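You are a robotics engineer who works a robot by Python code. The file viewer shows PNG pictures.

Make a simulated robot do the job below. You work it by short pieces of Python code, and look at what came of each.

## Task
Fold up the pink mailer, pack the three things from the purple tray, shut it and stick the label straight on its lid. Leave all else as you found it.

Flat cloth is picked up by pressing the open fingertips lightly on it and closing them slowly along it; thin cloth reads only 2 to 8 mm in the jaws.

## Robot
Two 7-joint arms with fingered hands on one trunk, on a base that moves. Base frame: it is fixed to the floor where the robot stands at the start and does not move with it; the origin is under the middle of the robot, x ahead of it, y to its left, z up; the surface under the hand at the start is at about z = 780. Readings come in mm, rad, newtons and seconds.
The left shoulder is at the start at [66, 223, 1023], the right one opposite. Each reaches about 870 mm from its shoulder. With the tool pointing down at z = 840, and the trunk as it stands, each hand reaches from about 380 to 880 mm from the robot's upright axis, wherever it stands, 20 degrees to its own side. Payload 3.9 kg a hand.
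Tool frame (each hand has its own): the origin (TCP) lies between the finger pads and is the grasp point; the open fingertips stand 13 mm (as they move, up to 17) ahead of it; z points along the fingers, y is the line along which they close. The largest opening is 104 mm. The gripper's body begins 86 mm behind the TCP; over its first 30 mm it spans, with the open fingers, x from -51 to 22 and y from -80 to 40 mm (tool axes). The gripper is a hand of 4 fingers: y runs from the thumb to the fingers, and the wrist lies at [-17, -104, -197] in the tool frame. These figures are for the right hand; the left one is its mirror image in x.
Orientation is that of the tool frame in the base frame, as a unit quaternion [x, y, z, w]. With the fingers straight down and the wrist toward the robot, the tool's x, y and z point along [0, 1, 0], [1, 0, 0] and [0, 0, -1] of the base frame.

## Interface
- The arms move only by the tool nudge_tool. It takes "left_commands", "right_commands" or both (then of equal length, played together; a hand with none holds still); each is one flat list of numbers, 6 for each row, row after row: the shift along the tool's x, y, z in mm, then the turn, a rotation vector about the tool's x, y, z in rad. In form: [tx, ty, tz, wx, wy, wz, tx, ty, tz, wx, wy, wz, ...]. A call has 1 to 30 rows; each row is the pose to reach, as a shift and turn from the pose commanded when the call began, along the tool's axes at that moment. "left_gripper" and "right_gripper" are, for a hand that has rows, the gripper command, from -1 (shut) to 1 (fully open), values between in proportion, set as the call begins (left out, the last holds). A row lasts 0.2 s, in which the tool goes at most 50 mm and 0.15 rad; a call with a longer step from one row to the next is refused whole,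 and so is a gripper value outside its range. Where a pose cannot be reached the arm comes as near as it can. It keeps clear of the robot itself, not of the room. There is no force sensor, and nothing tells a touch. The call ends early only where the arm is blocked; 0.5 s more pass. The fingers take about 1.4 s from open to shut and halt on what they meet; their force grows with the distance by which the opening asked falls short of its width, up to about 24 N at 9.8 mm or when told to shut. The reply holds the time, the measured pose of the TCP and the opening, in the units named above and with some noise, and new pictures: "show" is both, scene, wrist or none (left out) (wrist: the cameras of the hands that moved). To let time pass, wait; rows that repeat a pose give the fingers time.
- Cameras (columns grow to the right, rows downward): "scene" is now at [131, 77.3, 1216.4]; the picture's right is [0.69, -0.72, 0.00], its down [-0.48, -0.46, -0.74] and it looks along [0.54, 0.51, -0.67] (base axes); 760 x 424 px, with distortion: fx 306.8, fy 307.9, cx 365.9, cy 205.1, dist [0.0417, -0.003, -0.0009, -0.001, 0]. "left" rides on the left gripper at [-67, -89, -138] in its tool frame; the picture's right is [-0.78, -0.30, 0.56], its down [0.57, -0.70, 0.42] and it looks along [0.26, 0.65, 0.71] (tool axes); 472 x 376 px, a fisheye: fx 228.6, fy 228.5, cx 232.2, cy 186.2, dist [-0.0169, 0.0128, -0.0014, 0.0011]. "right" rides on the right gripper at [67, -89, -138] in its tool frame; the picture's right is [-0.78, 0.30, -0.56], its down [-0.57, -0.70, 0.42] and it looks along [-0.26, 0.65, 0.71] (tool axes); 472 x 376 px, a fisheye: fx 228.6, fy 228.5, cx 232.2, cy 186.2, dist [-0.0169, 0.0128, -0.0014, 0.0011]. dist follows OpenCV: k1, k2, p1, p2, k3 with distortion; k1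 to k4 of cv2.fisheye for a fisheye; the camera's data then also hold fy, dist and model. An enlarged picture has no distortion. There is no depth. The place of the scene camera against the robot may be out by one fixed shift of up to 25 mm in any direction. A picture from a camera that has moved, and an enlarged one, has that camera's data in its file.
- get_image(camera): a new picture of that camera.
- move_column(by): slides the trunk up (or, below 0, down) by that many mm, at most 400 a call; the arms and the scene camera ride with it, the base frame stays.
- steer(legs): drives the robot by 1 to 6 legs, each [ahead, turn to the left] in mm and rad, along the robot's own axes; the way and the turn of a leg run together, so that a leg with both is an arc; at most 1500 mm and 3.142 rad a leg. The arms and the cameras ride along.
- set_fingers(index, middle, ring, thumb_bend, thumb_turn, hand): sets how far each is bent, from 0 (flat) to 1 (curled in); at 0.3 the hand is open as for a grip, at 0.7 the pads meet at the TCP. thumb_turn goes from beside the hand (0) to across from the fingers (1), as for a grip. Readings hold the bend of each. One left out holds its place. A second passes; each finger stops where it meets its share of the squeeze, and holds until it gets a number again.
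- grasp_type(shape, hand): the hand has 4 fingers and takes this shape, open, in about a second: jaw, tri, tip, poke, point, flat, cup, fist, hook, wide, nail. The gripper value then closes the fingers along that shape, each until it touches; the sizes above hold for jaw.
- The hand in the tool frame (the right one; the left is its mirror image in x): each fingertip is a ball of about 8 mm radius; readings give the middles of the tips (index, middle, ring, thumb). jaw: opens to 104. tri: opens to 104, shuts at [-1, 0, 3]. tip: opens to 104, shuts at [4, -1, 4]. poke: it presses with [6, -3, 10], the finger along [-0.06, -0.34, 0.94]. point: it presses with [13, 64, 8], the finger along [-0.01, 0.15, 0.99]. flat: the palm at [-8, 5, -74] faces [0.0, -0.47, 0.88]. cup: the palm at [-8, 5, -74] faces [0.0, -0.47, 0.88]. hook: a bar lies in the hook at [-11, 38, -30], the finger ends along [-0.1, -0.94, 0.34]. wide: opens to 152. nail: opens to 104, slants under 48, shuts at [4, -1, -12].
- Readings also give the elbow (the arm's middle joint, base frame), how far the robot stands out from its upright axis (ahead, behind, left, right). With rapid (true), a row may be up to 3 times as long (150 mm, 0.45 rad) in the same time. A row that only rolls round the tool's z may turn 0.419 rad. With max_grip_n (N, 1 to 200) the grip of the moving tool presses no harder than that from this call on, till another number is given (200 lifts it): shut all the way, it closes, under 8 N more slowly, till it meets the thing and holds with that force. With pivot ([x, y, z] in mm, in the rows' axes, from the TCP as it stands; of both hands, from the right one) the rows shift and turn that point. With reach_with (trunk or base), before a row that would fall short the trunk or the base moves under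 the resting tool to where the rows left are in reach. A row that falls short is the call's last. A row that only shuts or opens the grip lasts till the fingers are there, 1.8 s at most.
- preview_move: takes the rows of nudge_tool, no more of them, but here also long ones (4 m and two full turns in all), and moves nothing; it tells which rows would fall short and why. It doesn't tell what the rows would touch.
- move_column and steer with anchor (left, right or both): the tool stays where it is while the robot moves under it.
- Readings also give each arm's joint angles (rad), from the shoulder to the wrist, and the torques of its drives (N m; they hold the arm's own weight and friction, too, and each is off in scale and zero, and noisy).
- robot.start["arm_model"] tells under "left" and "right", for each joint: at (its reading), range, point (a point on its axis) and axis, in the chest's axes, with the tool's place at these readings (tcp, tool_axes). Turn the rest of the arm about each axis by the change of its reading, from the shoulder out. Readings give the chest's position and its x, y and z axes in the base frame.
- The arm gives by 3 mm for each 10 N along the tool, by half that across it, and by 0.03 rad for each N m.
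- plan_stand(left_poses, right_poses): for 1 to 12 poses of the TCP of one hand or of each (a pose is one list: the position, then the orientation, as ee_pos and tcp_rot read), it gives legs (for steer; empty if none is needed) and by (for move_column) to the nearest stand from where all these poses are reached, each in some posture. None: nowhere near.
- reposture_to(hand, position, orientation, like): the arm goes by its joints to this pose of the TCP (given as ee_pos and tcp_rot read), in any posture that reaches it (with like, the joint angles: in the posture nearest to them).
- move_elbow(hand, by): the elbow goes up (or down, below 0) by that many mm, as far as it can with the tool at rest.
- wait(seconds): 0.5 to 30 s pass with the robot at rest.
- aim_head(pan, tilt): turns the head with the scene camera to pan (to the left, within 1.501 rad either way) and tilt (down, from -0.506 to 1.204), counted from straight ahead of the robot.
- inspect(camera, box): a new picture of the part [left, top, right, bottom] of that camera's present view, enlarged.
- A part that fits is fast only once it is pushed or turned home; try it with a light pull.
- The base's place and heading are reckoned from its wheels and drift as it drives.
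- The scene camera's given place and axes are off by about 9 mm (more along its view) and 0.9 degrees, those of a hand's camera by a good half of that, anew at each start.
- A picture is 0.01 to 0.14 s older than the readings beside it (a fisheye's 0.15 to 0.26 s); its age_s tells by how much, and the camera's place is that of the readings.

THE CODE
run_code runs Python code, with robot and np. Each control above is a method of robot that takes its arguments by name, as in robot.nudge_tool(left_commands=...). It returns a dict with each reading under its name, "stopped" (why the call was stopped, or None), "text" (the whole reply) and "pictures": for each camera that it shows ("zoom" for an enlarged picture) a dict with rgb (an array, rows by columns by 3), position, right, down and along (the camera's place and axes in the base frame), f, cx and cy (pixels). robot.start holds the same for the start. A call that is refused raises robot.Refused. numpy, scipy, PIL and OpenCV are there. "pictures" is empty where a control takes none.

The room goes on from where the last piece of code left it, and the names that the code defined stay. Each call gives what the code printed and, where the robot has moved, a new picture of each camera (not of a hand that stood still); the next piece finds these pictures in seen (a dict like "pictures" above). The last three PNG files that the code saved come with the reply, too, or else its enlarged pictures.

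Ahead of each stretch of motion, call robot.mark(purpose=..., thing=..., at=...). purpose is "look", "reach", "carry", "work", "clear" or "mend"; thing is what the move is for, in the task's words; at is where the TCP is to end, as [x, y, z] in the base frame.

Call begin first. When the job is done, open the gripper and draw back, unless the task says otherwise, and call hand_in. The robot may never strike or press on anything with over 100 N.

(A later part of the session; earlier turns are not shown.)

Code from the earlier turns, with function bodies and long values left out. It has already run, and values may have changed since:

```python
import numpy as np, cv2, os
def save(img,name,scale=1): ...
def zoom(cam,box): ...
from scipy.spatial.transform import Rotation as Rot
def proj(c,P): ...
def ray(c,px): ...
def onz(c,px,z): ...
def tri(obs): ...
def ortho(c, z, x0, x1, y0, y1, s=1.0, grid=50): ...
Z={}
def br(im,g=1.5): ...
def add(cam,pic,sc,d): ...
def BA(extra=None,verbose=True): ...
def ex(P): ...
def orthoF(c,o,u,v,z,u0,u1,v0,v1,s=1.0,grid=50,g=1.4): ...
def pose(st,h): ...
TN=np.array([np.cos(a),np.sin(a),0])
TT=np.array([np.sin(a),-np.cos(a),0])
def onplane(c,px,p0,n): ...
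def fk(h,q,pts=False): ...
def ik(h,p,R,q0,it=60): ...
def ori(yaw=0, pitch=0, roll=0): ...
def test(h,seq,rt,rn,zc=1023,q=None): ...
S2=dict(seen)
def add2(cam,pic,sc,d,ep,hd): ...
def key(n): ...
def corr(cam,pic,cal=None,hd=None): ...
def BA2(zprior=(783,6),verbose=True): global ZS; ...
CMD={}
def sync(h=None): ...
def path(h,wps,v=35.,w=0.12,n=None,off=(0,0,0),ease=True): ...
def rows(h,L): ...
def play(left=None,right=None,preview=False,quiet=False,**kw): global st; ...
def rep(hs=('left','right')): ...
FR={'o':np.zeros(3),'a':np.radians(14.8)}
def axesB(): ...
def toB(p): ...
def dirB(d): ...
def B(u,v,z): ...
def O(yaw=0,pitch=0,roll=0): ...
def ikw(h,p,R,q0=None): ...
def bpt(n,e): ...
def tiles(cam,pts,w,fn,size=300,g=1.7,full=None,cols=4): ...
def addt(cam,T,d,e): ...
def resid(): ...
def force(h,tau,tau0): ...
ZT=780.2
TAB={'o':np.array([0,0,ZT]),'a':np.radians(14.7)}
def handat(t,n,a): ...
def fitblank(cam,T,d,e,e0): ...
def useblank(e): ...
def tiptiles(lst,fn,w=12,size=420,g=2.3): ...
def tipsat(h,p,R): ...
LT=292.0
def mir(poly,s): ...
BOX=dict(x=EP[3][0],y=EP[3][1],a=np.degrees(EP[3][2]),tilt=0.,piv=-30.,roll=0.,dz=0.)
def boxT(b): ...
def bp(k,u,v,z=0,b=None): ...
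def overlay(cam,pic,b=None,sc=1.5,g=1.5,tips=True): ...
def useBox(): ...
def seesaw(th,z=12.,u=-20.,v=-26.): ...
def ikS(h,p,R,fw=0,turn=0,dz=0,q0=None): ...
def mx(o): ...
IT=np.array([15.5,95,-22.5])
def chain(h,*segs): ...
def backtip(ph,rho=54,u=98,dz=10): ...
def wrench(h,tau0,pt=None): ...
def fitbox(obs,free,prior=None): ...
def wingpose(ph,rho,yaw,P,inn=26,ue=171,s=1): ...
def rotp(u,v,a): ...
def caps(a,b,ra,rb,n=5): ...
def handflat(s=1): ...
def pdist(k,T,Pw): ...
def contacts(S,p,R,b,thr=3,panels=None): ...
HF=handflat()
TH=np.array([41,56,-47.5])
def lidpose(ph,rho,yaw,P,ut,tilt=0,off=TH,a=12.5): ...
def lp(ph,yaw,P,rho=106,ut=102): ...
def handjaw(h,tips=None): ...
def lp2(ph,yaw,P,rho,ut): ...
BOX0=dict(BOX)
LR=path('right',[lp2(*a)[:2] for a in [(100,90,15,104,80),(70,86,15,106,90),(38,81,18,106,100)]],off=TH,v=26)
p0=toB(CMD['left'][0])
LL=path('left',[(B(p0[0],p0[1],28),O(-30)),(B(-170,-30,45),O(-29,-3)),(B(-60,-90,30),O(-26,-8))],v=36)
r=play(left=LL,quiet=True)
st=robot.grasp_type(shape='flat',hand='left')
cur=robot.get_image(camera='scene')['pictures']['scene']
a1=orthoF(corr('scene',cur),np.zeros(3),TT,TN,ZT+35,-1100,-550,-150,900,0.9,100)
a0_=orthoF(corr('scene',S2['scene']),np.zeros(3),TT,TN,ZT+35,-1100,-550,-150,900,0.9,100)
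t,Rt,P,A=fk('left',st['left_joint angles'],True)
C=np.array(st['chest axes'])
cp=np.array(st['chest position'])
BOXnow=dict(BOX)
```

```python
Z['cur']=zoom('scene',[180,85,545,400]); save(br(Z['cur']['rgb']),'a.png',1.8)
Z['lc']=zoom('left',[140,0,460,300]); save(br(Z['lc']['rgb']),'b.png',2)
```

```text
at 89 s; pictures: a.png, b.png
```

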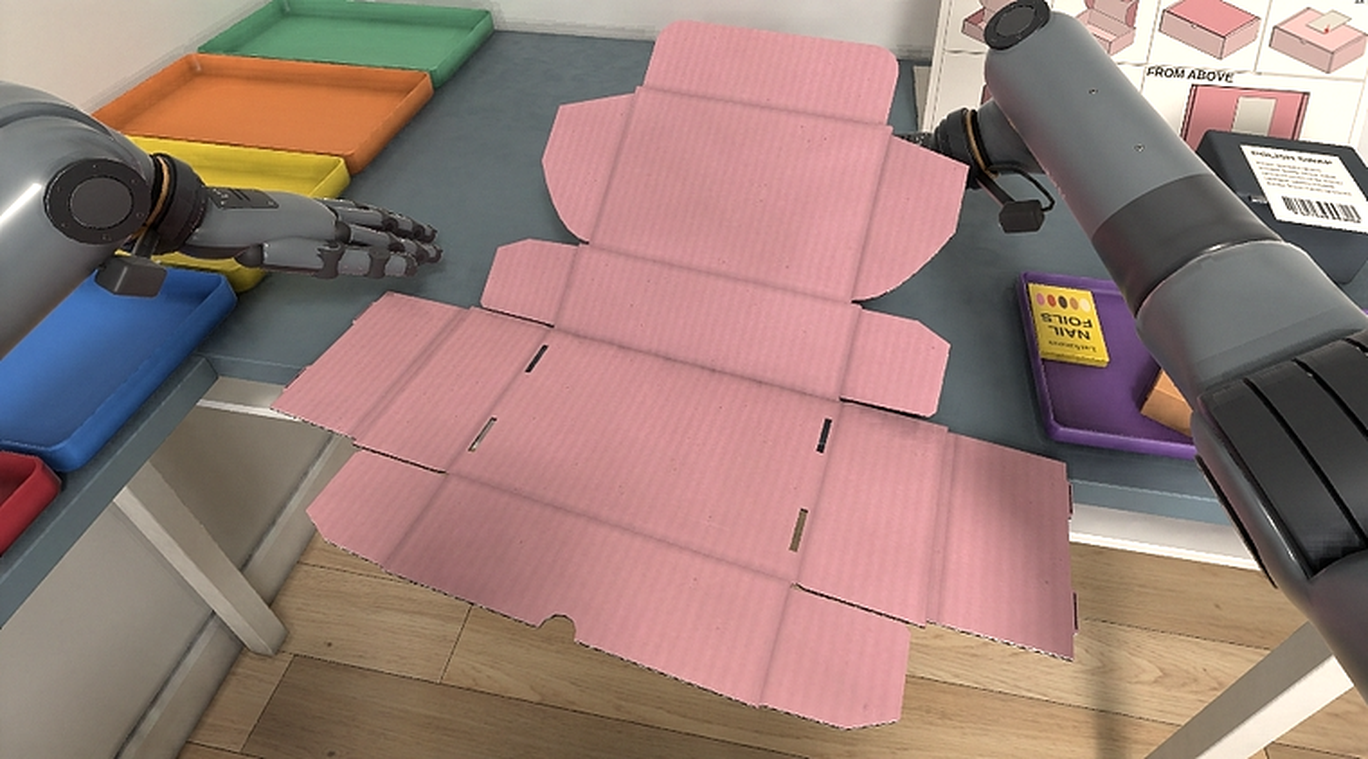

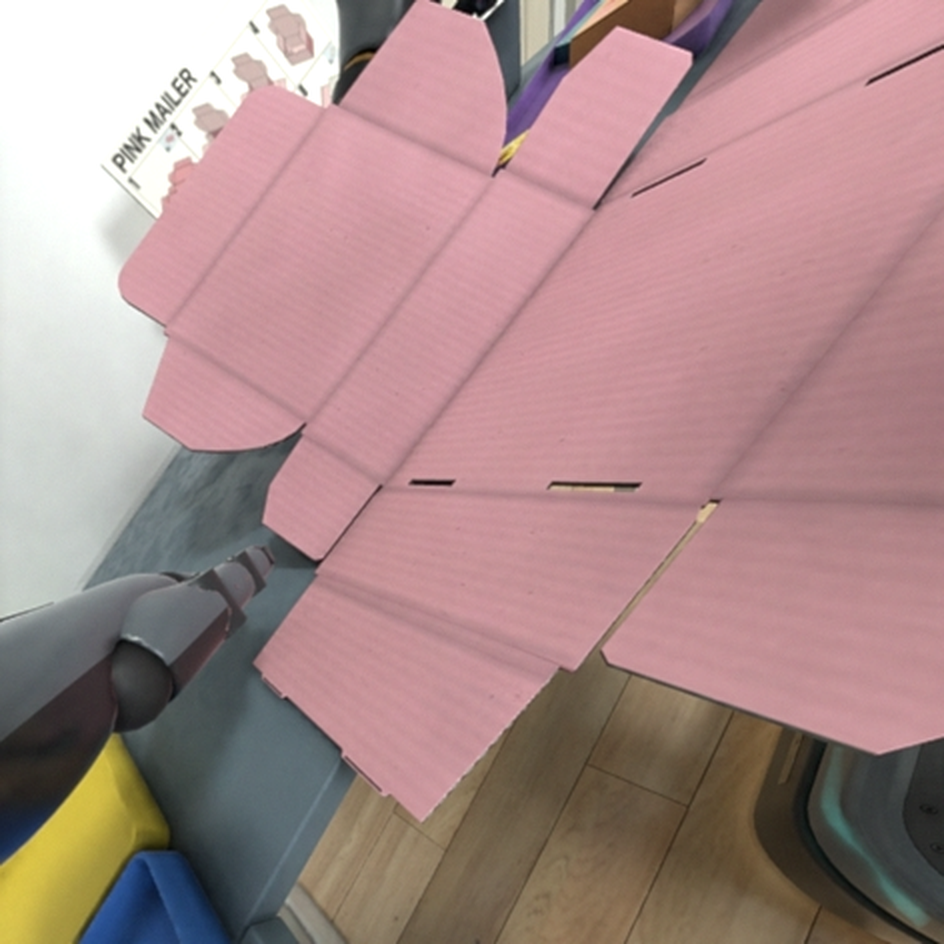

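```python
fitbox([('scene',Z['cur'],1.8,{('floor',111.6,39.2):(824.5,435.5),('floor',111.6,-39.2):(798.5,530),('floor',-111.6,39.2):(537,358.5),('floor',-111.6,-39.2):(483,434),('iR',268.9,-67.8):(1073,657),('iR',268.9,68.6):(1066,464),('F',0,-136):(559,615),('eFL',-184.6,-128.4):(306,510),('eFR',184.6,-128.4):(901,720),('lid',107.8,LT):(892,128),('lid',-107.8,LT):(637,87),('wR',171,263.5):(969,167),('wL',-171,263.5):(559,105),('eBR',184.6,130):(950,344),('eBL',-184.6,130):(497,247),('iL',-268.9,-67.8):(271,406),('iL',-268.9,68.6):(388,292),('oL',-191.8,75.8):(471,306),('oL',-191.8,-75.3):(352,443),('oR',191.8,75.8):(947,427)}),
('left',Z['lc'],2,{('floor',-111.6,39.2):(432,482),('floor',-111.6,-39.2):(595,487),('floor',111.6,39.2):(669,178),('iL',-268.9,-67.8):(421,821),('iL',-268.9,68.6):(253,663),('oL',-191.8,-75.3):(574,670),('oL',-191.8,75.8):(315,572),('wL',-171,263.5):(143,415),('wL',-171,212):(190,448),('eBL',-184.6,130):(262,520),('eBR',184.6,130):(616,26),('eFL',-184.6,-128.4):(879,751),('lid',-107.8,LT):(164,331),('wR',171,212):(483,22)})],['x','y','a','tilt','roll','Bk','lid','eBR','wR','oL','iL','oR'])
save(overlay('scene',Z['cur'],sc=1.8),'a.png'); save(overlay('left',Z['lc'],sc=2),'b.png')
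FR.update(TAB); print(toB([BOX['x'],BOX['y'],ZT])); useBox()
```

```text
{'x': 207.0, 'y': 381.6, 'a': 5.5, 'tilt': -1.3, 'roll': 0.1, 'Bk': 39.4, 'lid': -1.1, 'eBR': 21.2, 'wR': 16.4, 'oL': 2.2, 'iL': -2.8, 'oR': 2.1} origin in frame [41.3 -0.2] rms 1.21
[-316.598  297.06     0.   ]
at 89 s; pictures: a.png, b.png
```

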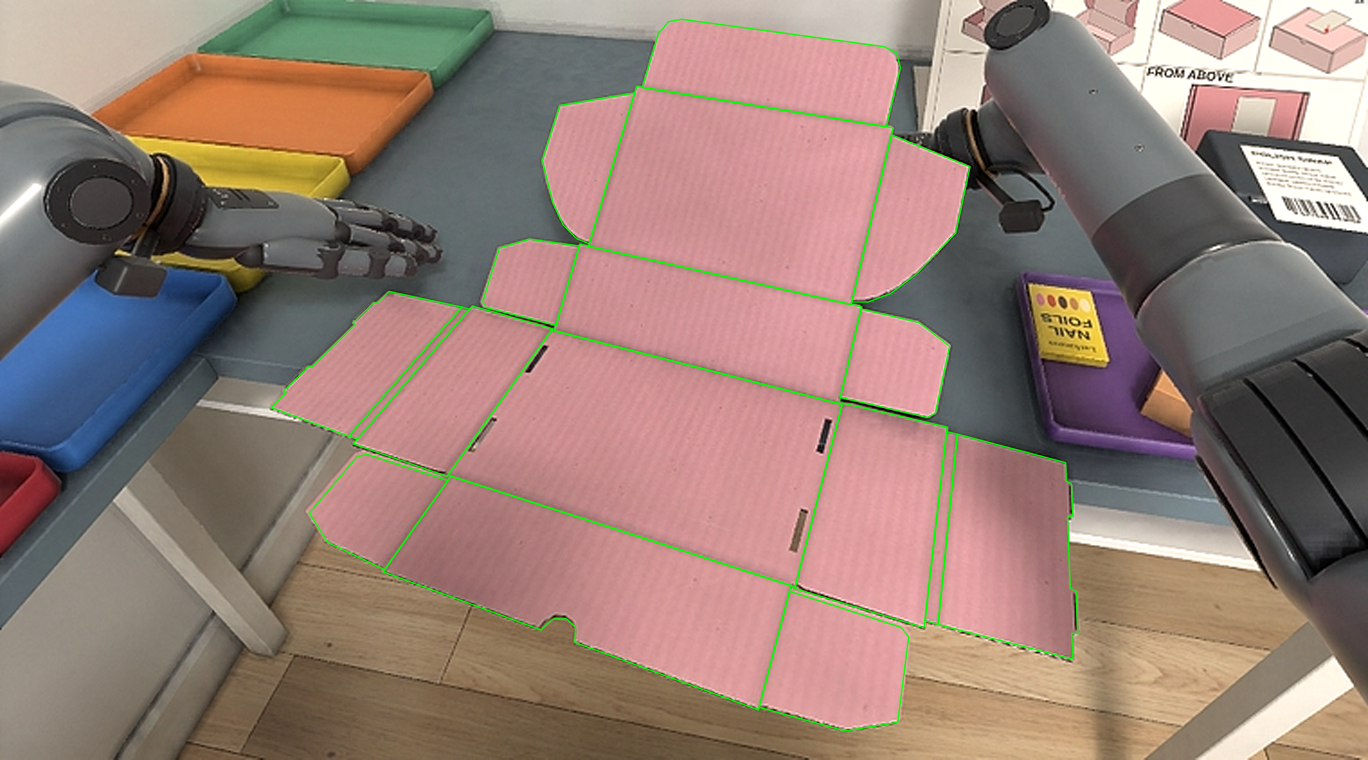

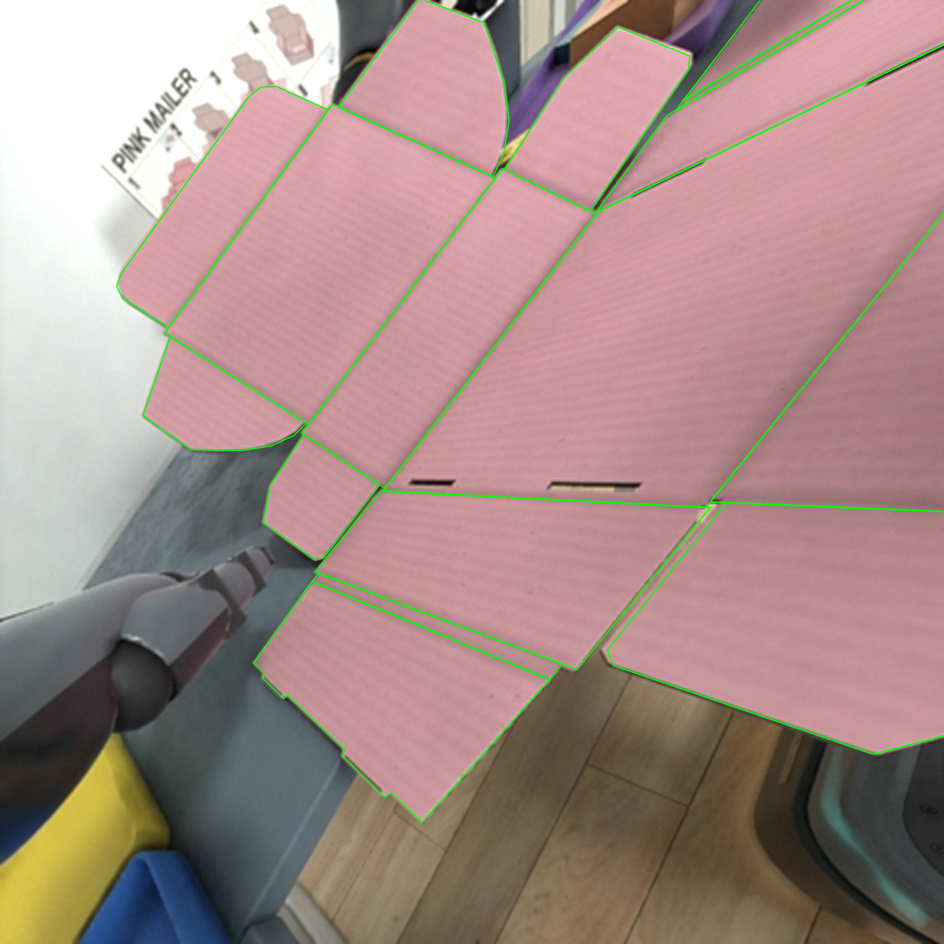

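```python
BOX.update(tilt=0.,roll=0.,oL=0.,iL=0.,oR=0.,Bk=38.5)
def play(left=None,right=None,preview=False,quiet=False,**kw):
    global st
    Ls={h:list(L) for h,L in [('left',left),('right',right)] if L}
    N=max(len(L) for L in Ls.values())
    for h in Ls: Ls[h]+=[Ls[h][-1]]*(N-len(Ls[h]))
    if preview:
        idx=np.unique(np.round(np.linspace(0,N-1,min(N,30))).astype(int))
        r=robot.preview_move(**{h+'_commands':rows(h,[Ls[h][i] for i in idx]) for h in Ls}); print(N,'rows;',r['text'].split('\n')[0][:500]); return r
    nch=int(np.ceil(N/30)); cuts=np.round(np.linspace(0,N,nch+1)).astype(int)
    for a,b in zip(cuts[:-1],cuts[1:]):
        t0=st['time_s']
        r=robot.nudge_tool(**{h+'_commands':rows(h,Ls[h][a:b]) for h in Ls},**kw); st=r
        for h in Ls: CMD[h]=Ls[h][b-1]
        if r['stopped']:
            for h in Ls: sync(h)
            rep(list(Ls)); raise RuntimeError('STOPPED '+str(r['stopped']))
        if not quiet: print('rows',b-a,'took',round(st['time_s']-t0,1))
    if not quiet: rep(list(Ls))
    return r
BOXnow=dict(BOX); tg=348*TN-350*TT; BOXT=dict(BOX); BOXT.update(x=tg[0],y=tg[1],a=14.5)
BOX.update(BOXT); useBox()
for a in [(30,72,18,100,105),(50,78,16,100,98),(65,84,15,104,92),(80,88,15,104,85),(130,90,14,100,75)]:
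    p,R,b=lp2(*a); q,e,er,el,m=ikS('right',p-R@TH,R,0,0,80); print(a,round(e,1),round(q[3],2))
LR=path('right',[lp2(28,72,18,100,105)[:2]],off=TH,v=20)
BOX.update(BOXnow); useBox()
print(contacts(HF,*LR[-1],BOX,10),toB(LR[-1][0]+LR[-1][1]@IT))
```

```text
(30, 72, 18, 100, 105) 0.0 0.63
(50, 78, 16, 100, 98) 0.0 0.76
(65, 84, 15, 104, 92) 0.0 0.79
(80, 88, 15, 104, 85) 0.0 0.95
(130, 90, 14, 100, 75) 0.0 1.48
{} [ -4.5   259.256  27.092]
at 89 s; pictures: none, as the robot has not moved
```

```python
robot.mark(purpose='mend',thing='pink mailer',at=list(np.round(B(-226,0,-3))))
st=robot.move_elbow(hand='left',by=110); print(st['stopped']); rep(['left'])
p0=toB(CMD['left'][0])
LL=path('left',[(B(p0[0]+15,p0[1]-3,32),O(-14)),(B(-226,0,34),O(4))],v=25)
r=play(left=LL,right=LR)
st=robot.move_column(by=80,anchor='both'); print(st['stopped'],st['chest position']); rep()
st=robot.grasp_type(shape='wide',hand='left'); print(st['left_fingertips'])
```

```text
None
left tcp [-280.7   15.    12.8] meas-cmd [-0.1 -0.2 -0.2] rot [ 0.003  0.002 -0.002] gap 0.1 elbow [-357. -431.  210.] q [ 0.3   1.44 -0.33  1.97  1.47 -0.93 -0.04]
   tips [[-233.1, 95.0, 33.5], [-252.5, 116.7, 32.4], [-282.2, 119.3, 36.8], [-220.6, 51.4, 58.6]] bend [0.02, 0.0, 0.0, 0.33, 0.0] tau [11.42, 8.8, 7.12, 1.36, -0.89, 0.51, 0.01]
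rows 5 took 2.1
left tcp [-225.8   -1.7   33.2] meas-cmd [ 0.2 -1.7 -0.8] rot [ 0.003  0.003 -0.003] gap 0.1 elbow [-359. -435.  216.] q [ 0.28  1.48 -0.37  2.25  1.   -1.05  0.79]
   tips [[-216.4, 90.8, 54.0], [-243.1, 102.4, 52.6], [-271.3, 92.3, 56.7], [-187.1, 56.5, 79.5]] bend [0.02, 0.0, 0.0, 0.33, 0.0] tau [11.19, 7.9, 6.62, 1.55, -1.46, 0.38, 0.06]
right tcp [ 79.  260.1 -23.8] meas-cmd [-1.3 -1.4 -0.1] rot [-0.003 -0.007 -0.003] gap 96.2 elbow [362. -76. 132.] q [ 1.02  0.39 -0.42  0.91  1.46 -1.15 -0.96]
   tips [[-5.9, 256.6, 28.1], [-13.8, 286.3, 26.6], [1.0, 312.6, 28.4], [34.1, 226.0, 37.9]] bend [0.0, 0.0, 0.0, 0.7, 0.0] tau [18.74, 5.03, 3.91, 5.99, 0.15, 0.52, 0.21]
None [-245.2, 172.2, 1099.8]
left tcp [-227.3   -1.    31.8] meas-cmd [-1.3 -1.  -2.2] rot [ 0.003  0.003 -0.003] gap 0.1 elbow [-351. -437.  254.] q [ 0.22  1.36 -0.52  2.18  0.78 -0.95  0.82]
   tips [[-217.9, 91.6, 52.6], [-244.7, 103.1, 51.2], [-272.8, 93.0, 55.3], [-188.6, 57.3, 78.1]] bend [0.02, 0.0, 0.0, 0.33, 0.0] tau [10.4, 7.42, 6.12, 3.37, -1.55, 0.39, 0.13]
right tcp [ 81.4 261.4 -25.8] meas-cmd [ 1.1 -0.1 -2.1] rot [-0.003 -0.007 -0.003] gap 96.2 elbow [331. -78. 216.] q [ 1.06  0.28 -0.42  0.58  1.53 -1.08 -1.23]
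   tips [[-3.5, 257.9, 26.1], [-11.4, 287.6, 24.6], [3.5, 313.8, 26.4], [36.6, 227.2, 35.9]] bend [0.0, 0.0, 0.0, 0.7, 0.0] tau [19.96, 4.32, 2.92, 6.28, 0.36, 0.26, 0.21]
[[-14.5, 82.8, -13.9], [11.0, 86.5, -13.9], [38.2, 86.2, -18.1], [-10.3, -75.4, -8.5]]
at 95 s; pictures: scene, right, left
```

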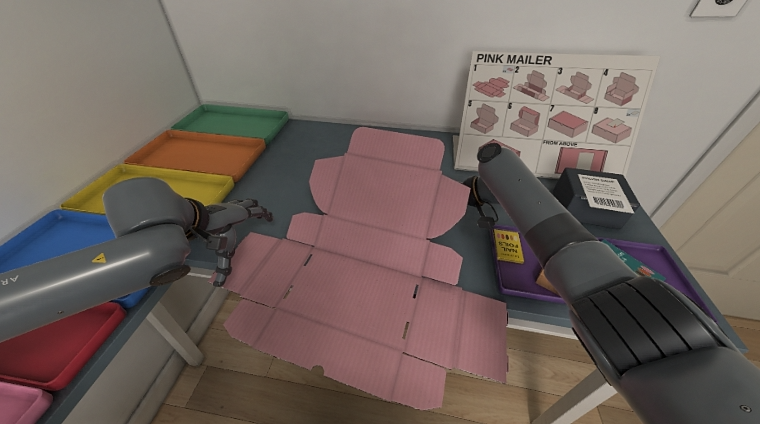

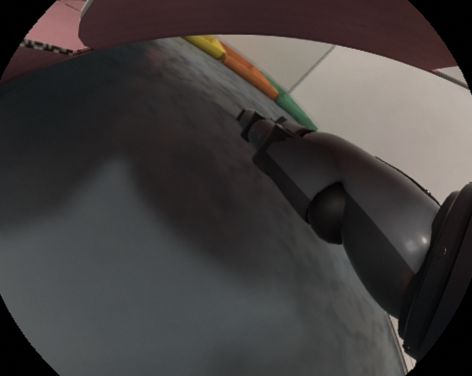

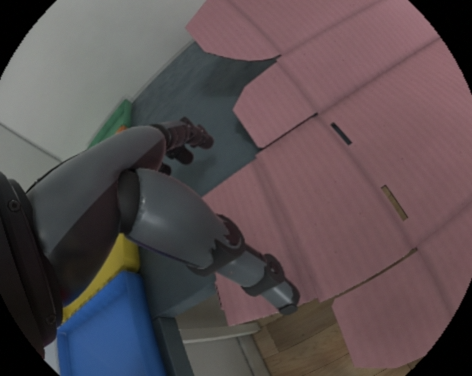

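```python
import re
def syncx(h):
    r=robot.preview_move(**{h+'_commands':[0,0,0,0,0,0]})
    m=re.search(h+r' fingertips at the last pose[^\[]*(\[\[.*?\]\])',r['text']); W=np.array(eval(m.group(1)))
    tips=np.array(robot.get_image(camera=h).get(h+'_fingertips',st[h+'_fingertips']))
    p,R=CMD[h]; d=(W-(p+tips@R.T)).mean(0); print(h,'cmd offset',np.round(dirB(d),1)); return d
for h in ['left','right']: syncx(h)
Z['cur']=zoom('scene',[190,110,540,415]); save(overlay('scene',Z['cur']),'a.png')
T1=tiles('left',{n:bp(*k) for n,k in dict(oLb=('oL',-191.8,75.8),oLf=('oL',-191.8,-75.3),iLf=('iL',-268.9,-67.8),eB=('eBL',-184.6,130)).items()},22,'b.png')
```

```text
left cmd offset [-1.  -2.9  0.5]
right cmd offset [-0.1 -0.1 -1.1]
at 95 s; pictures: scene, a.png, b.png
```

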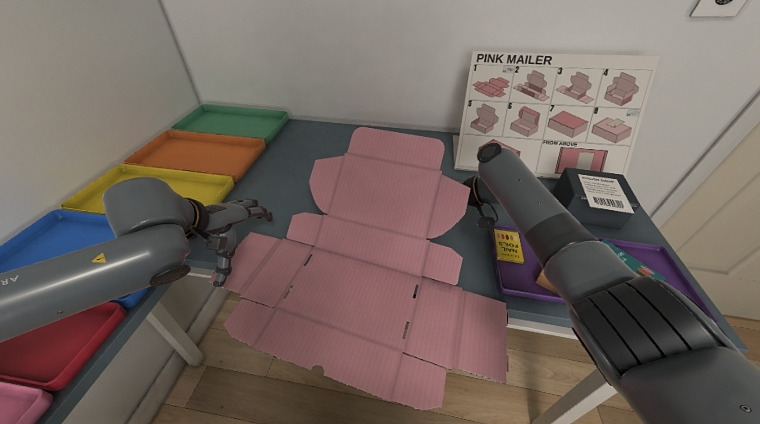

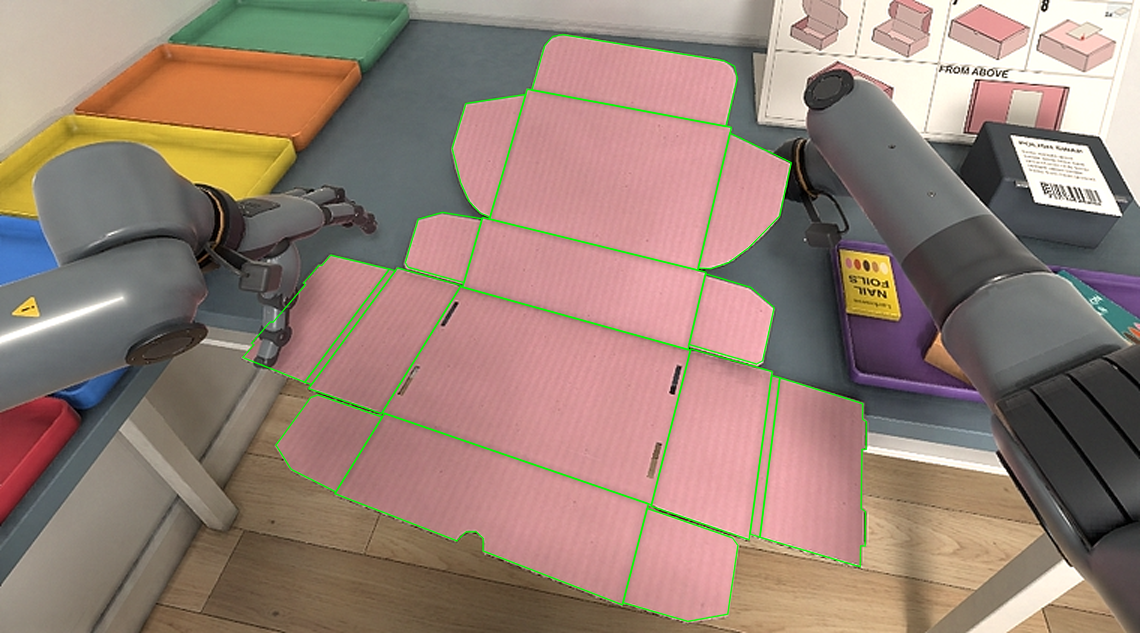

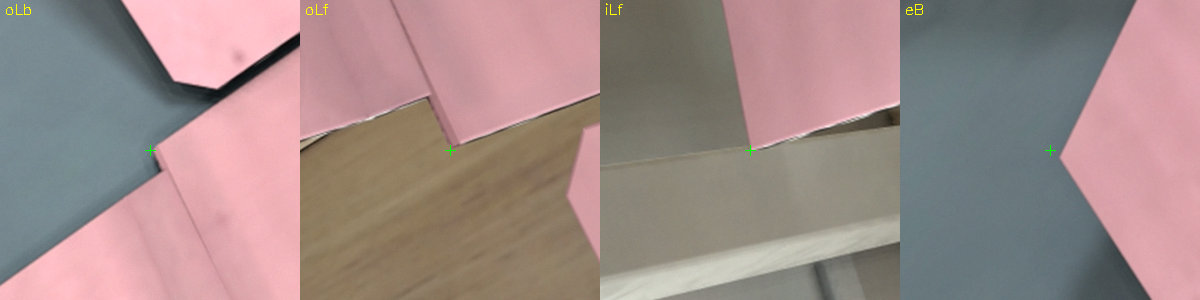

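```python
Rg=O(4,-2.5,0)
r=play(left=path('left',[(B(-226,0,10),Rg),(B(-226,0,-7.5),Rg)],v=16),quiet=True)
r=play(left=[CMD['left']]*2,left_gripper=0.82)
ph,Rh=CMD['left']; hb=toB(ph); zc=ph[2]
FR.update(TAB); a0=BOX['a']-14.7; c0=toB([BOX['x'],BOX['y'],ZT])
L=path('left',[handat(c0[0]-16,c0[1]+14,a0*0.7),handat(-349,343,1.5)],v=10,w=0.03)
r=play(left=L)
BOX.update(BOXT); useBox()
Z['cur']=zoom('scene',[190,100,540,405]); save(overlay('scene',Z['cur']),'a.png')
```

```text
rows 2 took 1.3
left tcp [-227.5   -2.4   -5. ] meas-cmd [-1.5 -2.4  2.5] rot [ 0.007  0.002 -0.003] gap 141.1 elbow [-343. -445.  230.] q [ 0.14  1.29 -0.56  2.13  0.6  -0.86  0.85]
   tips [[-218.7, 74.6, 9.4], [-244.0, 75.4, 7.9], [-269.8, 72.3, 9.1], [-222.5, -82.0, 2.2]] bend [0.19, 0.19, 0.18, 0.0, 0.96] tau [7.16, 6.7, 4.64, 4.11, -0.55, 0.01, 0.2]
rows 8 took 2.0
left tcp [-574.4  336.3   -3.8] meas-cmd [ 0.6 -0.8  3.7] rot [ 0.019 -0.001 -0.006] gap 138.7 elbow [-728.  -96.  226.] q [ 0.1   1.27 -0.5   2.1   0.52 -0.92  0.99]
   tips [[-566.4, 411.2, 9.2], [-592.2, 411.6, 9.1], [-615.7, 403.8, 8.2], [-567.7, 259.3, 0.1]] bend [0.2, 0.2, 0.22, 0.0, 0.96] tau [7.5, 7.14, 4.53, 2.01, -0.76, -0.41, 0.12]
at 100 s; pictures: scene, left, a.png
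```

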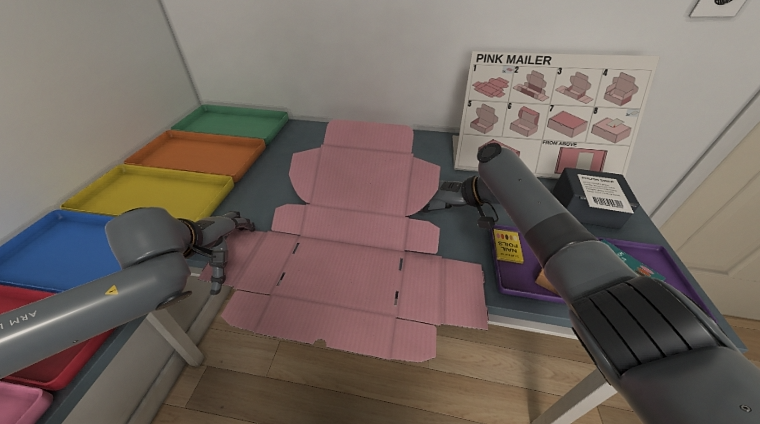

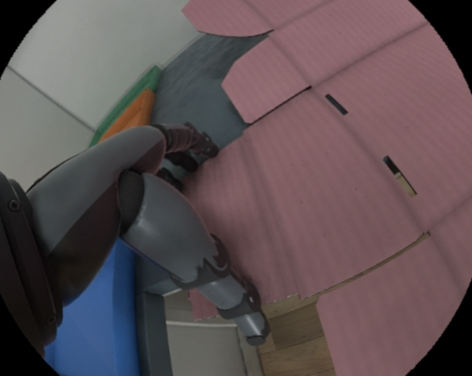

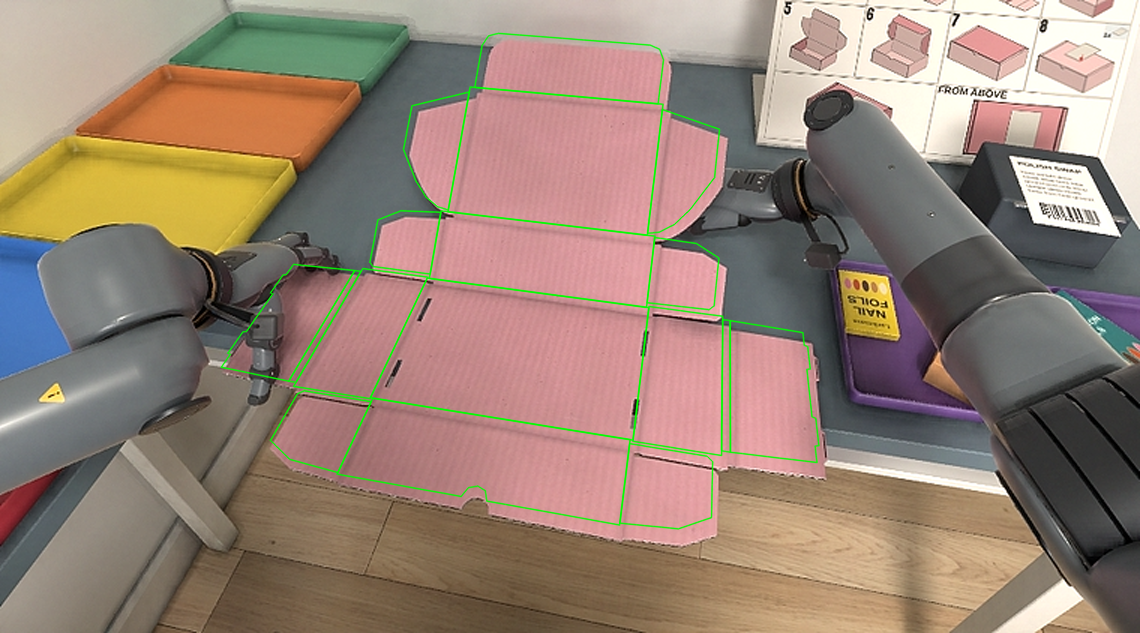

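```python
p,R=CMD['left']
r=play(left=path('left',[(p+B(0,10,0)-B(0,0,0),Rot.from_euler('z',0.6,degrees=True).as_matrix()@R)],n=3),quiet=True)
p,R=CMD['left']; p0=toB(p)
r=play(left=path('left',[(B(p0[0]+3,p0[1],34),R)],v=14),left_gripper=0.97,quiet=True)
Z['cur']=zoom('scene',[190,100,540,405]); save(br(Z['cur']['rgb']),'a.png',1.5)
HFL=handflat(-1); MTL=np.array([10.5,106,-20.]); ITL=IT*[-1,1,1]
Rl=O(-25,-12); pl=B(50,48,11)-Rl@MTL
print(np.round([toB(pl+Rl@t) for t in [ITL,MTL,np.array([38.5,97,-23.5])]],1)); q,e,er,el=ikw('left',pl,Rl); print(q,e,toB(el))
for ph in [110,120,128,135,142]:
    b=dict(BOX); b.update(Bk=ph,lid=6); print(ph,contacts(HFL,pl,Rl,b,8,['Bk','lid','tuck','wL','eBL','wR','eBR']))
```

```text
[[68.8 26.8 11.2]
 [50.  48.  11. ]
 [20.6 51.2 12.6]]
[ 0.256  0.924 -0.895  2.188  0.145 -0.871  0.843] 9.099386826154683e-14 [-317.478 -401.78   140.403]
110 {('index', 'table'): (np.float64(3.1),), ('middle', 'table'): (np.float64(2.5),), ('ring', 'table'): (np.float64(4.1),)}
120 {('index', 'table'): (np.float64(3.1),), ('middle', 'table'): (np.float64(2.5),), ('ring', 'table'): (np.float64(4.1),), ('ring', 'Bk'): (6.7, [21, 94, 15])}
128 {('index', 'table'): (np.float64(3.1),), ('middle', 'table'): (np.float64(2.5),), ('middle', 'Bk'): (7.2, [50, 97, 16]), ('ring', 'Bk'): (3.8, [21, 96, 12]), ('ring', 'table'): (np.float64(4.1),)}
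135 {('index', 'table'): (np.float64(3.1),), ('middle', 'Bk'): (4.4, [50, 99, 13]), ('middle', 'table'): (np.float64(2.5),), ('ring', 'Bk'): (1.0, [21, 97, 10]), ('ring', 'table'): (np.float64(4.1),), ('wrist', 'tuck'): (-4.2, [-58, 350, 54])}
142 {('index', 'table'): (np.float64(3.1),), ('middle', 'lid'): (3.3, [33, 145, 13]), ('middle', 'Bk'): (1.3, [50, 100, 10]), ('middle', 'table'): (np.float64(2.5),), ('ring', 'lid'): (1.8, [2, 152, 12]), ('ring', 'Bk'): (-1.9, [21, 98, 7]), ('ring', 'table'): (np.float64(4.1),), ('palm', 'lid'): (3.0, [-13, 196, 17]), ('flange', 'lid'): (-5.9, [-33, 281, 34]), ('flange', 'tuck'): (-4.2, [-33, 281, 34]), ('wrist', 'lid'): (6.9, [-58, 354, 20]), ('wrist', 'tuck'): (-38.1, [-58, 354, 20])}
at 102 s; pictures: scene, left, a.png
```

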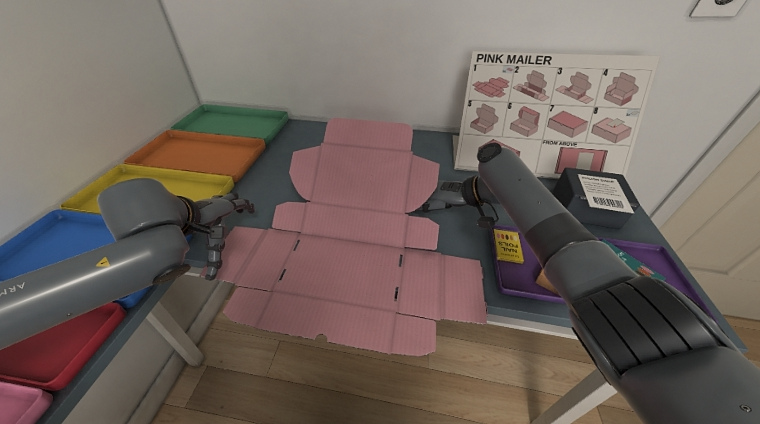

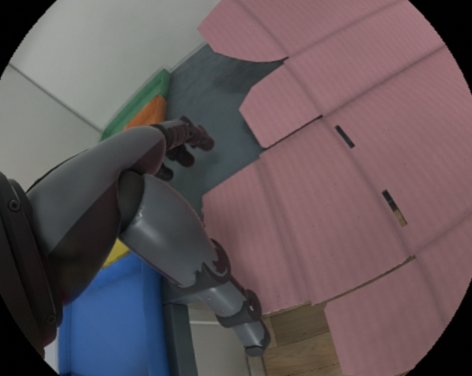

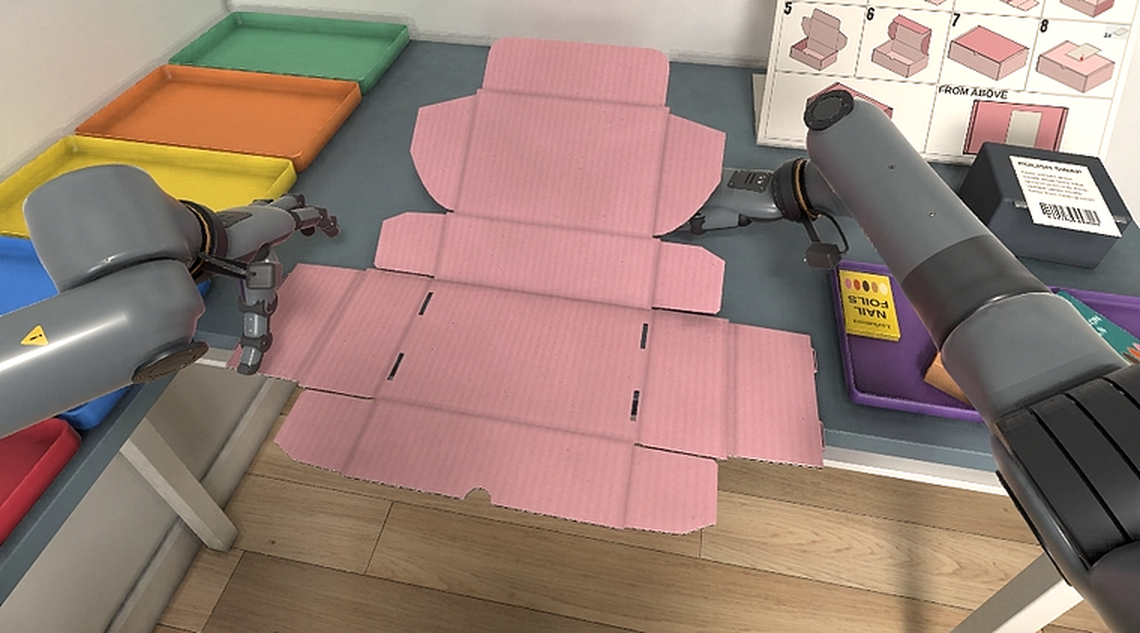

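```python
fitbox([('scene',Z['cur'],1.5,{('floor',111.6,39.2):(644.5,336),('floor',111.6,-39.2):(635,405),('floor',-111.6,39.2):(426,303),('floor',-111.6,-39.2):(396,366),('iR',268.9,-67.8):(823,466),('iR',268.9,68.6):(809,335),('F',0,-136):(479,488),('eFL',-184.6,-128.4):(274,441),('eFR',184.6,-128.4):(716,524),('lid',107.8,LT):(668,108),('lid',-107.8,LT):(479,89),('wL',-171,263.5):(420,107),('iL',-268.9,68.6):(298,264)})],['x','y','a','Bk'])
useBox()
robot.mark(purpose='reach',thing='pink mailer: floor, to hold it',at=list(np.round(B(10,-40,-5))))
st=robot.grasp_type(shape='flat',hand='left')
Rl=O(-25,-12)
LL=path('left',[(B(-150,40,75),O(-8,-6)),(B(-20,30,45),O(-20,-11)),(B(45,40,24),Rl),(B(52,43,15),Rl),(B(52,43,3),Rl)],off=MTL,v=34)
for p,R in LL[::2]: print(np.round(toB(p+R@MTL)),contacts(HFL,p,R,BOX,5,['Bk','lid','eBL','wL']))
r=play(left=LL,preview=True)
```

```text
{'x': 247.3, 'y': 422.5, 'a': 13.9, 'Bk': 36.4} origin in frame [ 4.7 -1. ] rms 0.85
[-232.   85.   65.] {}
[-187.   55.   73.] {}
[-130.   36.   74.] {}
[-64.  30.  58.] {}
[-3. 31. 41.] {}
[46. 41. 23.] {}
12 rows; every row is in reach
at 103 s; pictures: scene, left
```

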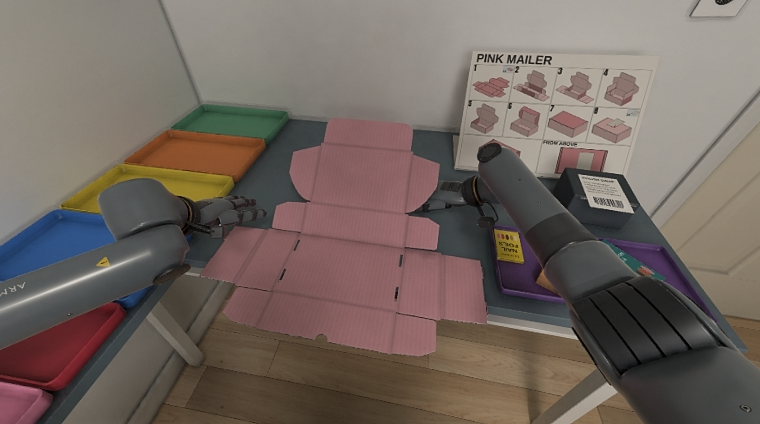

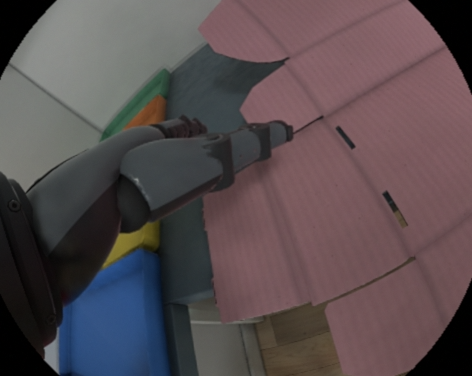

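```python
r=play(left=LL)
TL1=st['left_joint torques']
PL=[(38,74,18,100,102),(50,78,16,100,98),(65,84,15,102,92),(80,88,15,102,85),(95,90,15,102,80),(112,90,15,100,78)]
LR=path('right',[lp2(*a)[:2] for a in PL],off=TH,v=15)
r=play(right=LR,preview=True)
robot.mark(purpose='work',thing='pink mailer: back wall',at=list(np.round(LR[-1][0])))
r=play(right=LR); rep(['left'])
BOX.update(Bk=106.,lid=8.)
Z['cur']=zoom('scene',[170,100,540,405]); save(overlay('scene',Z['cur']),'a.png')
Z['rc']=robot.get_image(camera='right')['pictures']['right']; save(overlay('right',Z['rc'],sc=2.2),'b.png')
```

```text
rows 12 took 2.9
left tcp [ 21.  -52.7 -36.5] meas-cmd [ 1.6 -1.1  2.1] rot [ 0.015 -0.005 -0.002] gap 0.1 elbow [-312. -412.  131.] q [ 0.22  0.89 -0.9   2.18  0.09 -0.86  0.83]
   tips [[73.9, 19.7, 8.7], [53.9, 42.9, 9.3], [24.0, 45.9, 9.4], [77.7, -30.3, 21.6]] bend [0.0, 0.0, 0.0, 0.7, 0.0] tau [7.57, 2.84, 3.29, 6.55, -0.5, 0.1, 0.1]
12 rows; every row is in reach
rows 12 took 2.9
right tcp [119.2  89.3  42.2] meas-cmd [-0.6 -0.1  2.3] rot [-0.011  0.008 -0.009] gap 96.2 elbow [ 414. -217.  164.] q [ 0.8   0.45 -0.45  1.34  1.49 -1.32 -0.94]
   tips [[34.0, 73.5, 91.1], [21.8, 101.6, 88.9], [32.4, 129.8, 90.8], [76.6, 53.7, 102.6]] bend [0.0, 0.0, 0.0, 0.7, 0.0] tau [14.99, 2.23, 3.39, 6.28, 0.33, -0.34, -0.01]
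left tcp [ 21.9 -51.1 -32.2] meas-cmd [2.5 0.6 6.4] rot [ 0.036 -0.014 -0.007] gap 0.1 elbow [-313. -417.  128.] q [ 0.2   0.89 -0.89  2.18  0.07 -0.83  0.83]
   tips [[73.9, 20.0, 13.3], [54.4, 42.6, 11.8], [24.7, 45.3, 14.6], [78.1, -30.1, 26.9]] bend [0.0, 0.0, 0.0, 0.7, 0.0] tau [4.98, 3.3, 2.24, 3.94, 0.29, -0.44, 0.01]
at 109 s; pictures: scene, right, left, a.png, b.png
```

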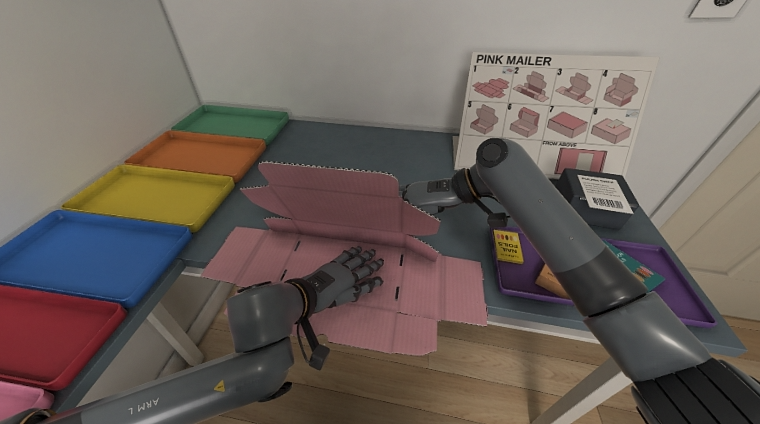

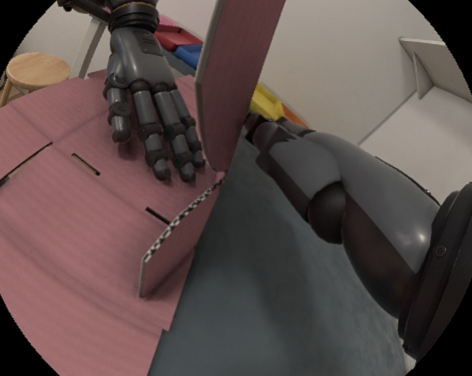

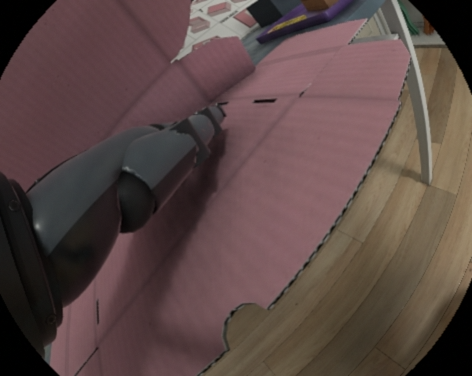

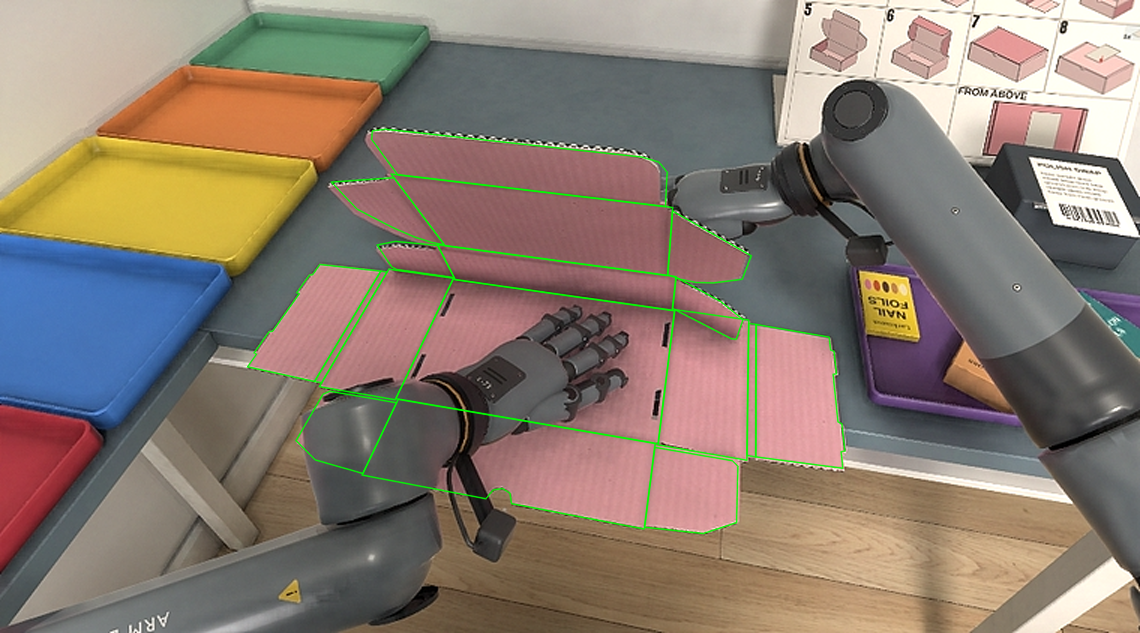

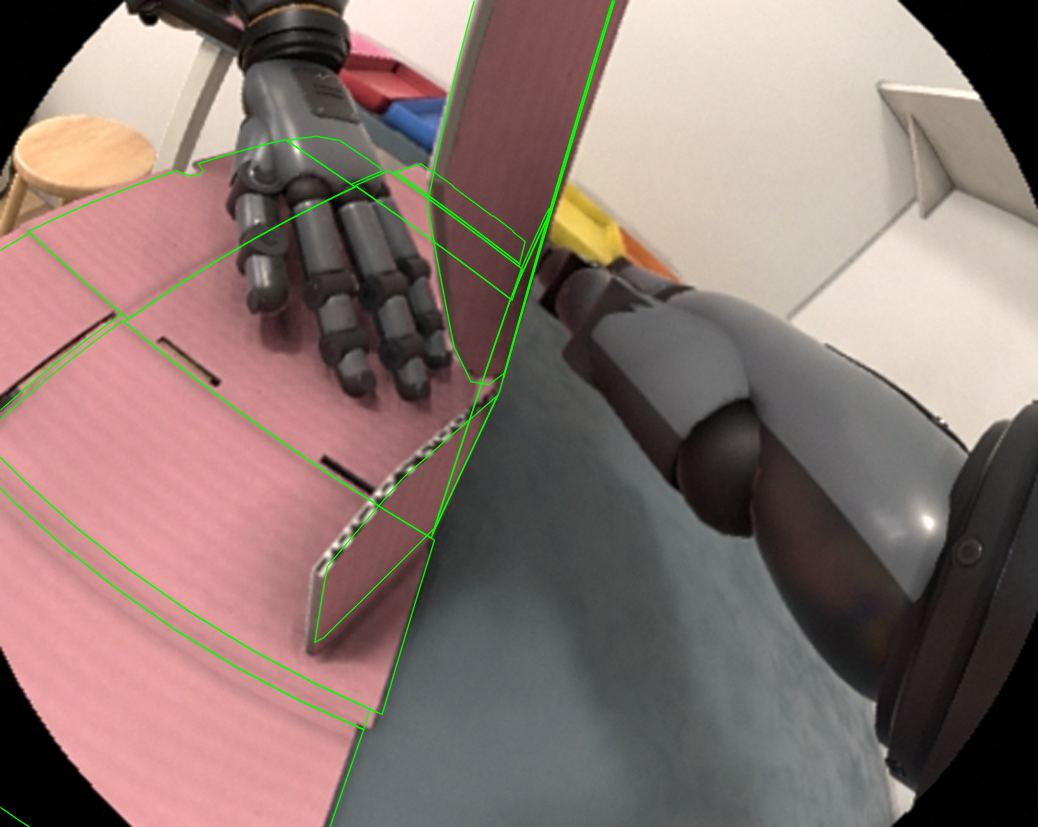

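```python
LL=path('left',[(B(52,42,0),Rl)],off=MTL,n=2)
LR=path('right',[lp2(*a)[:2] for a in [(124,90,14,96,76),(137,90,13,90,75)]],off=TH,v=11)
r=play(left=LL,right=LR)
BOX.update(Bk=132.,lid=8.,eBR=10.)
Z['cur']=zoom('scene',[170,140,540,424]); save(overlay('scene',Z['cur']),'a.png')
Z['rc']=robot.get_image(camera='right')['pictures']['right']; save(overlay('right',Z['rc'],sc=2.2),'b.png')
print(wrench('left',TL1,MTL))
```

```text
rows 5 took 1.6
left tcp [ 21.  -54.5 -36.2] meas-cmd [ 1.5 -1.9  5.4] rot [ 0.036 -0.01  -0.008] gap 0.1 elbow [-313. -418.  132.] q [ 0.2   0.89 -0.89  2.18  0.06 -0.83  0.83]
   tips [[73.9, 15.7, 9.5], [53.7, 39.1, 7.7], [24.0, 41.8, 10.6], [77.5, -33.7, 22.6]] bend [0.0, 0.0, 0.0, 0.7, 0.0] tau [6.11, 2.94, 2.65, 4.41, 0.1, -0.4, 0.03]
right tcp [118.5  55.8  15. ] meas-cmd [-0.4 -2.2  0.5] rot [-0.008  0.008 -0.006] gap 96.2 elbow [ 427. -236.  140.] q [ 0.7   0.47 -0.49  1.48  1.44 -1.29 -0.89]
   tips [[31.7, 39.6, 60.9], [19.5, 67.7, 58.3], [29.9, 95.9, 60.6], [77.4, 11.1, 73.6]] bend [0.0, 0.0, 0.0, 0.33, 0.01] tau [14.21, 1.8, 4.06, 5.35, -0.36, 0.07, 0.12]
[ 0.8  3.2 -4.3]
at 110 s; pictures: scene, right, left, a.png, b.png
```

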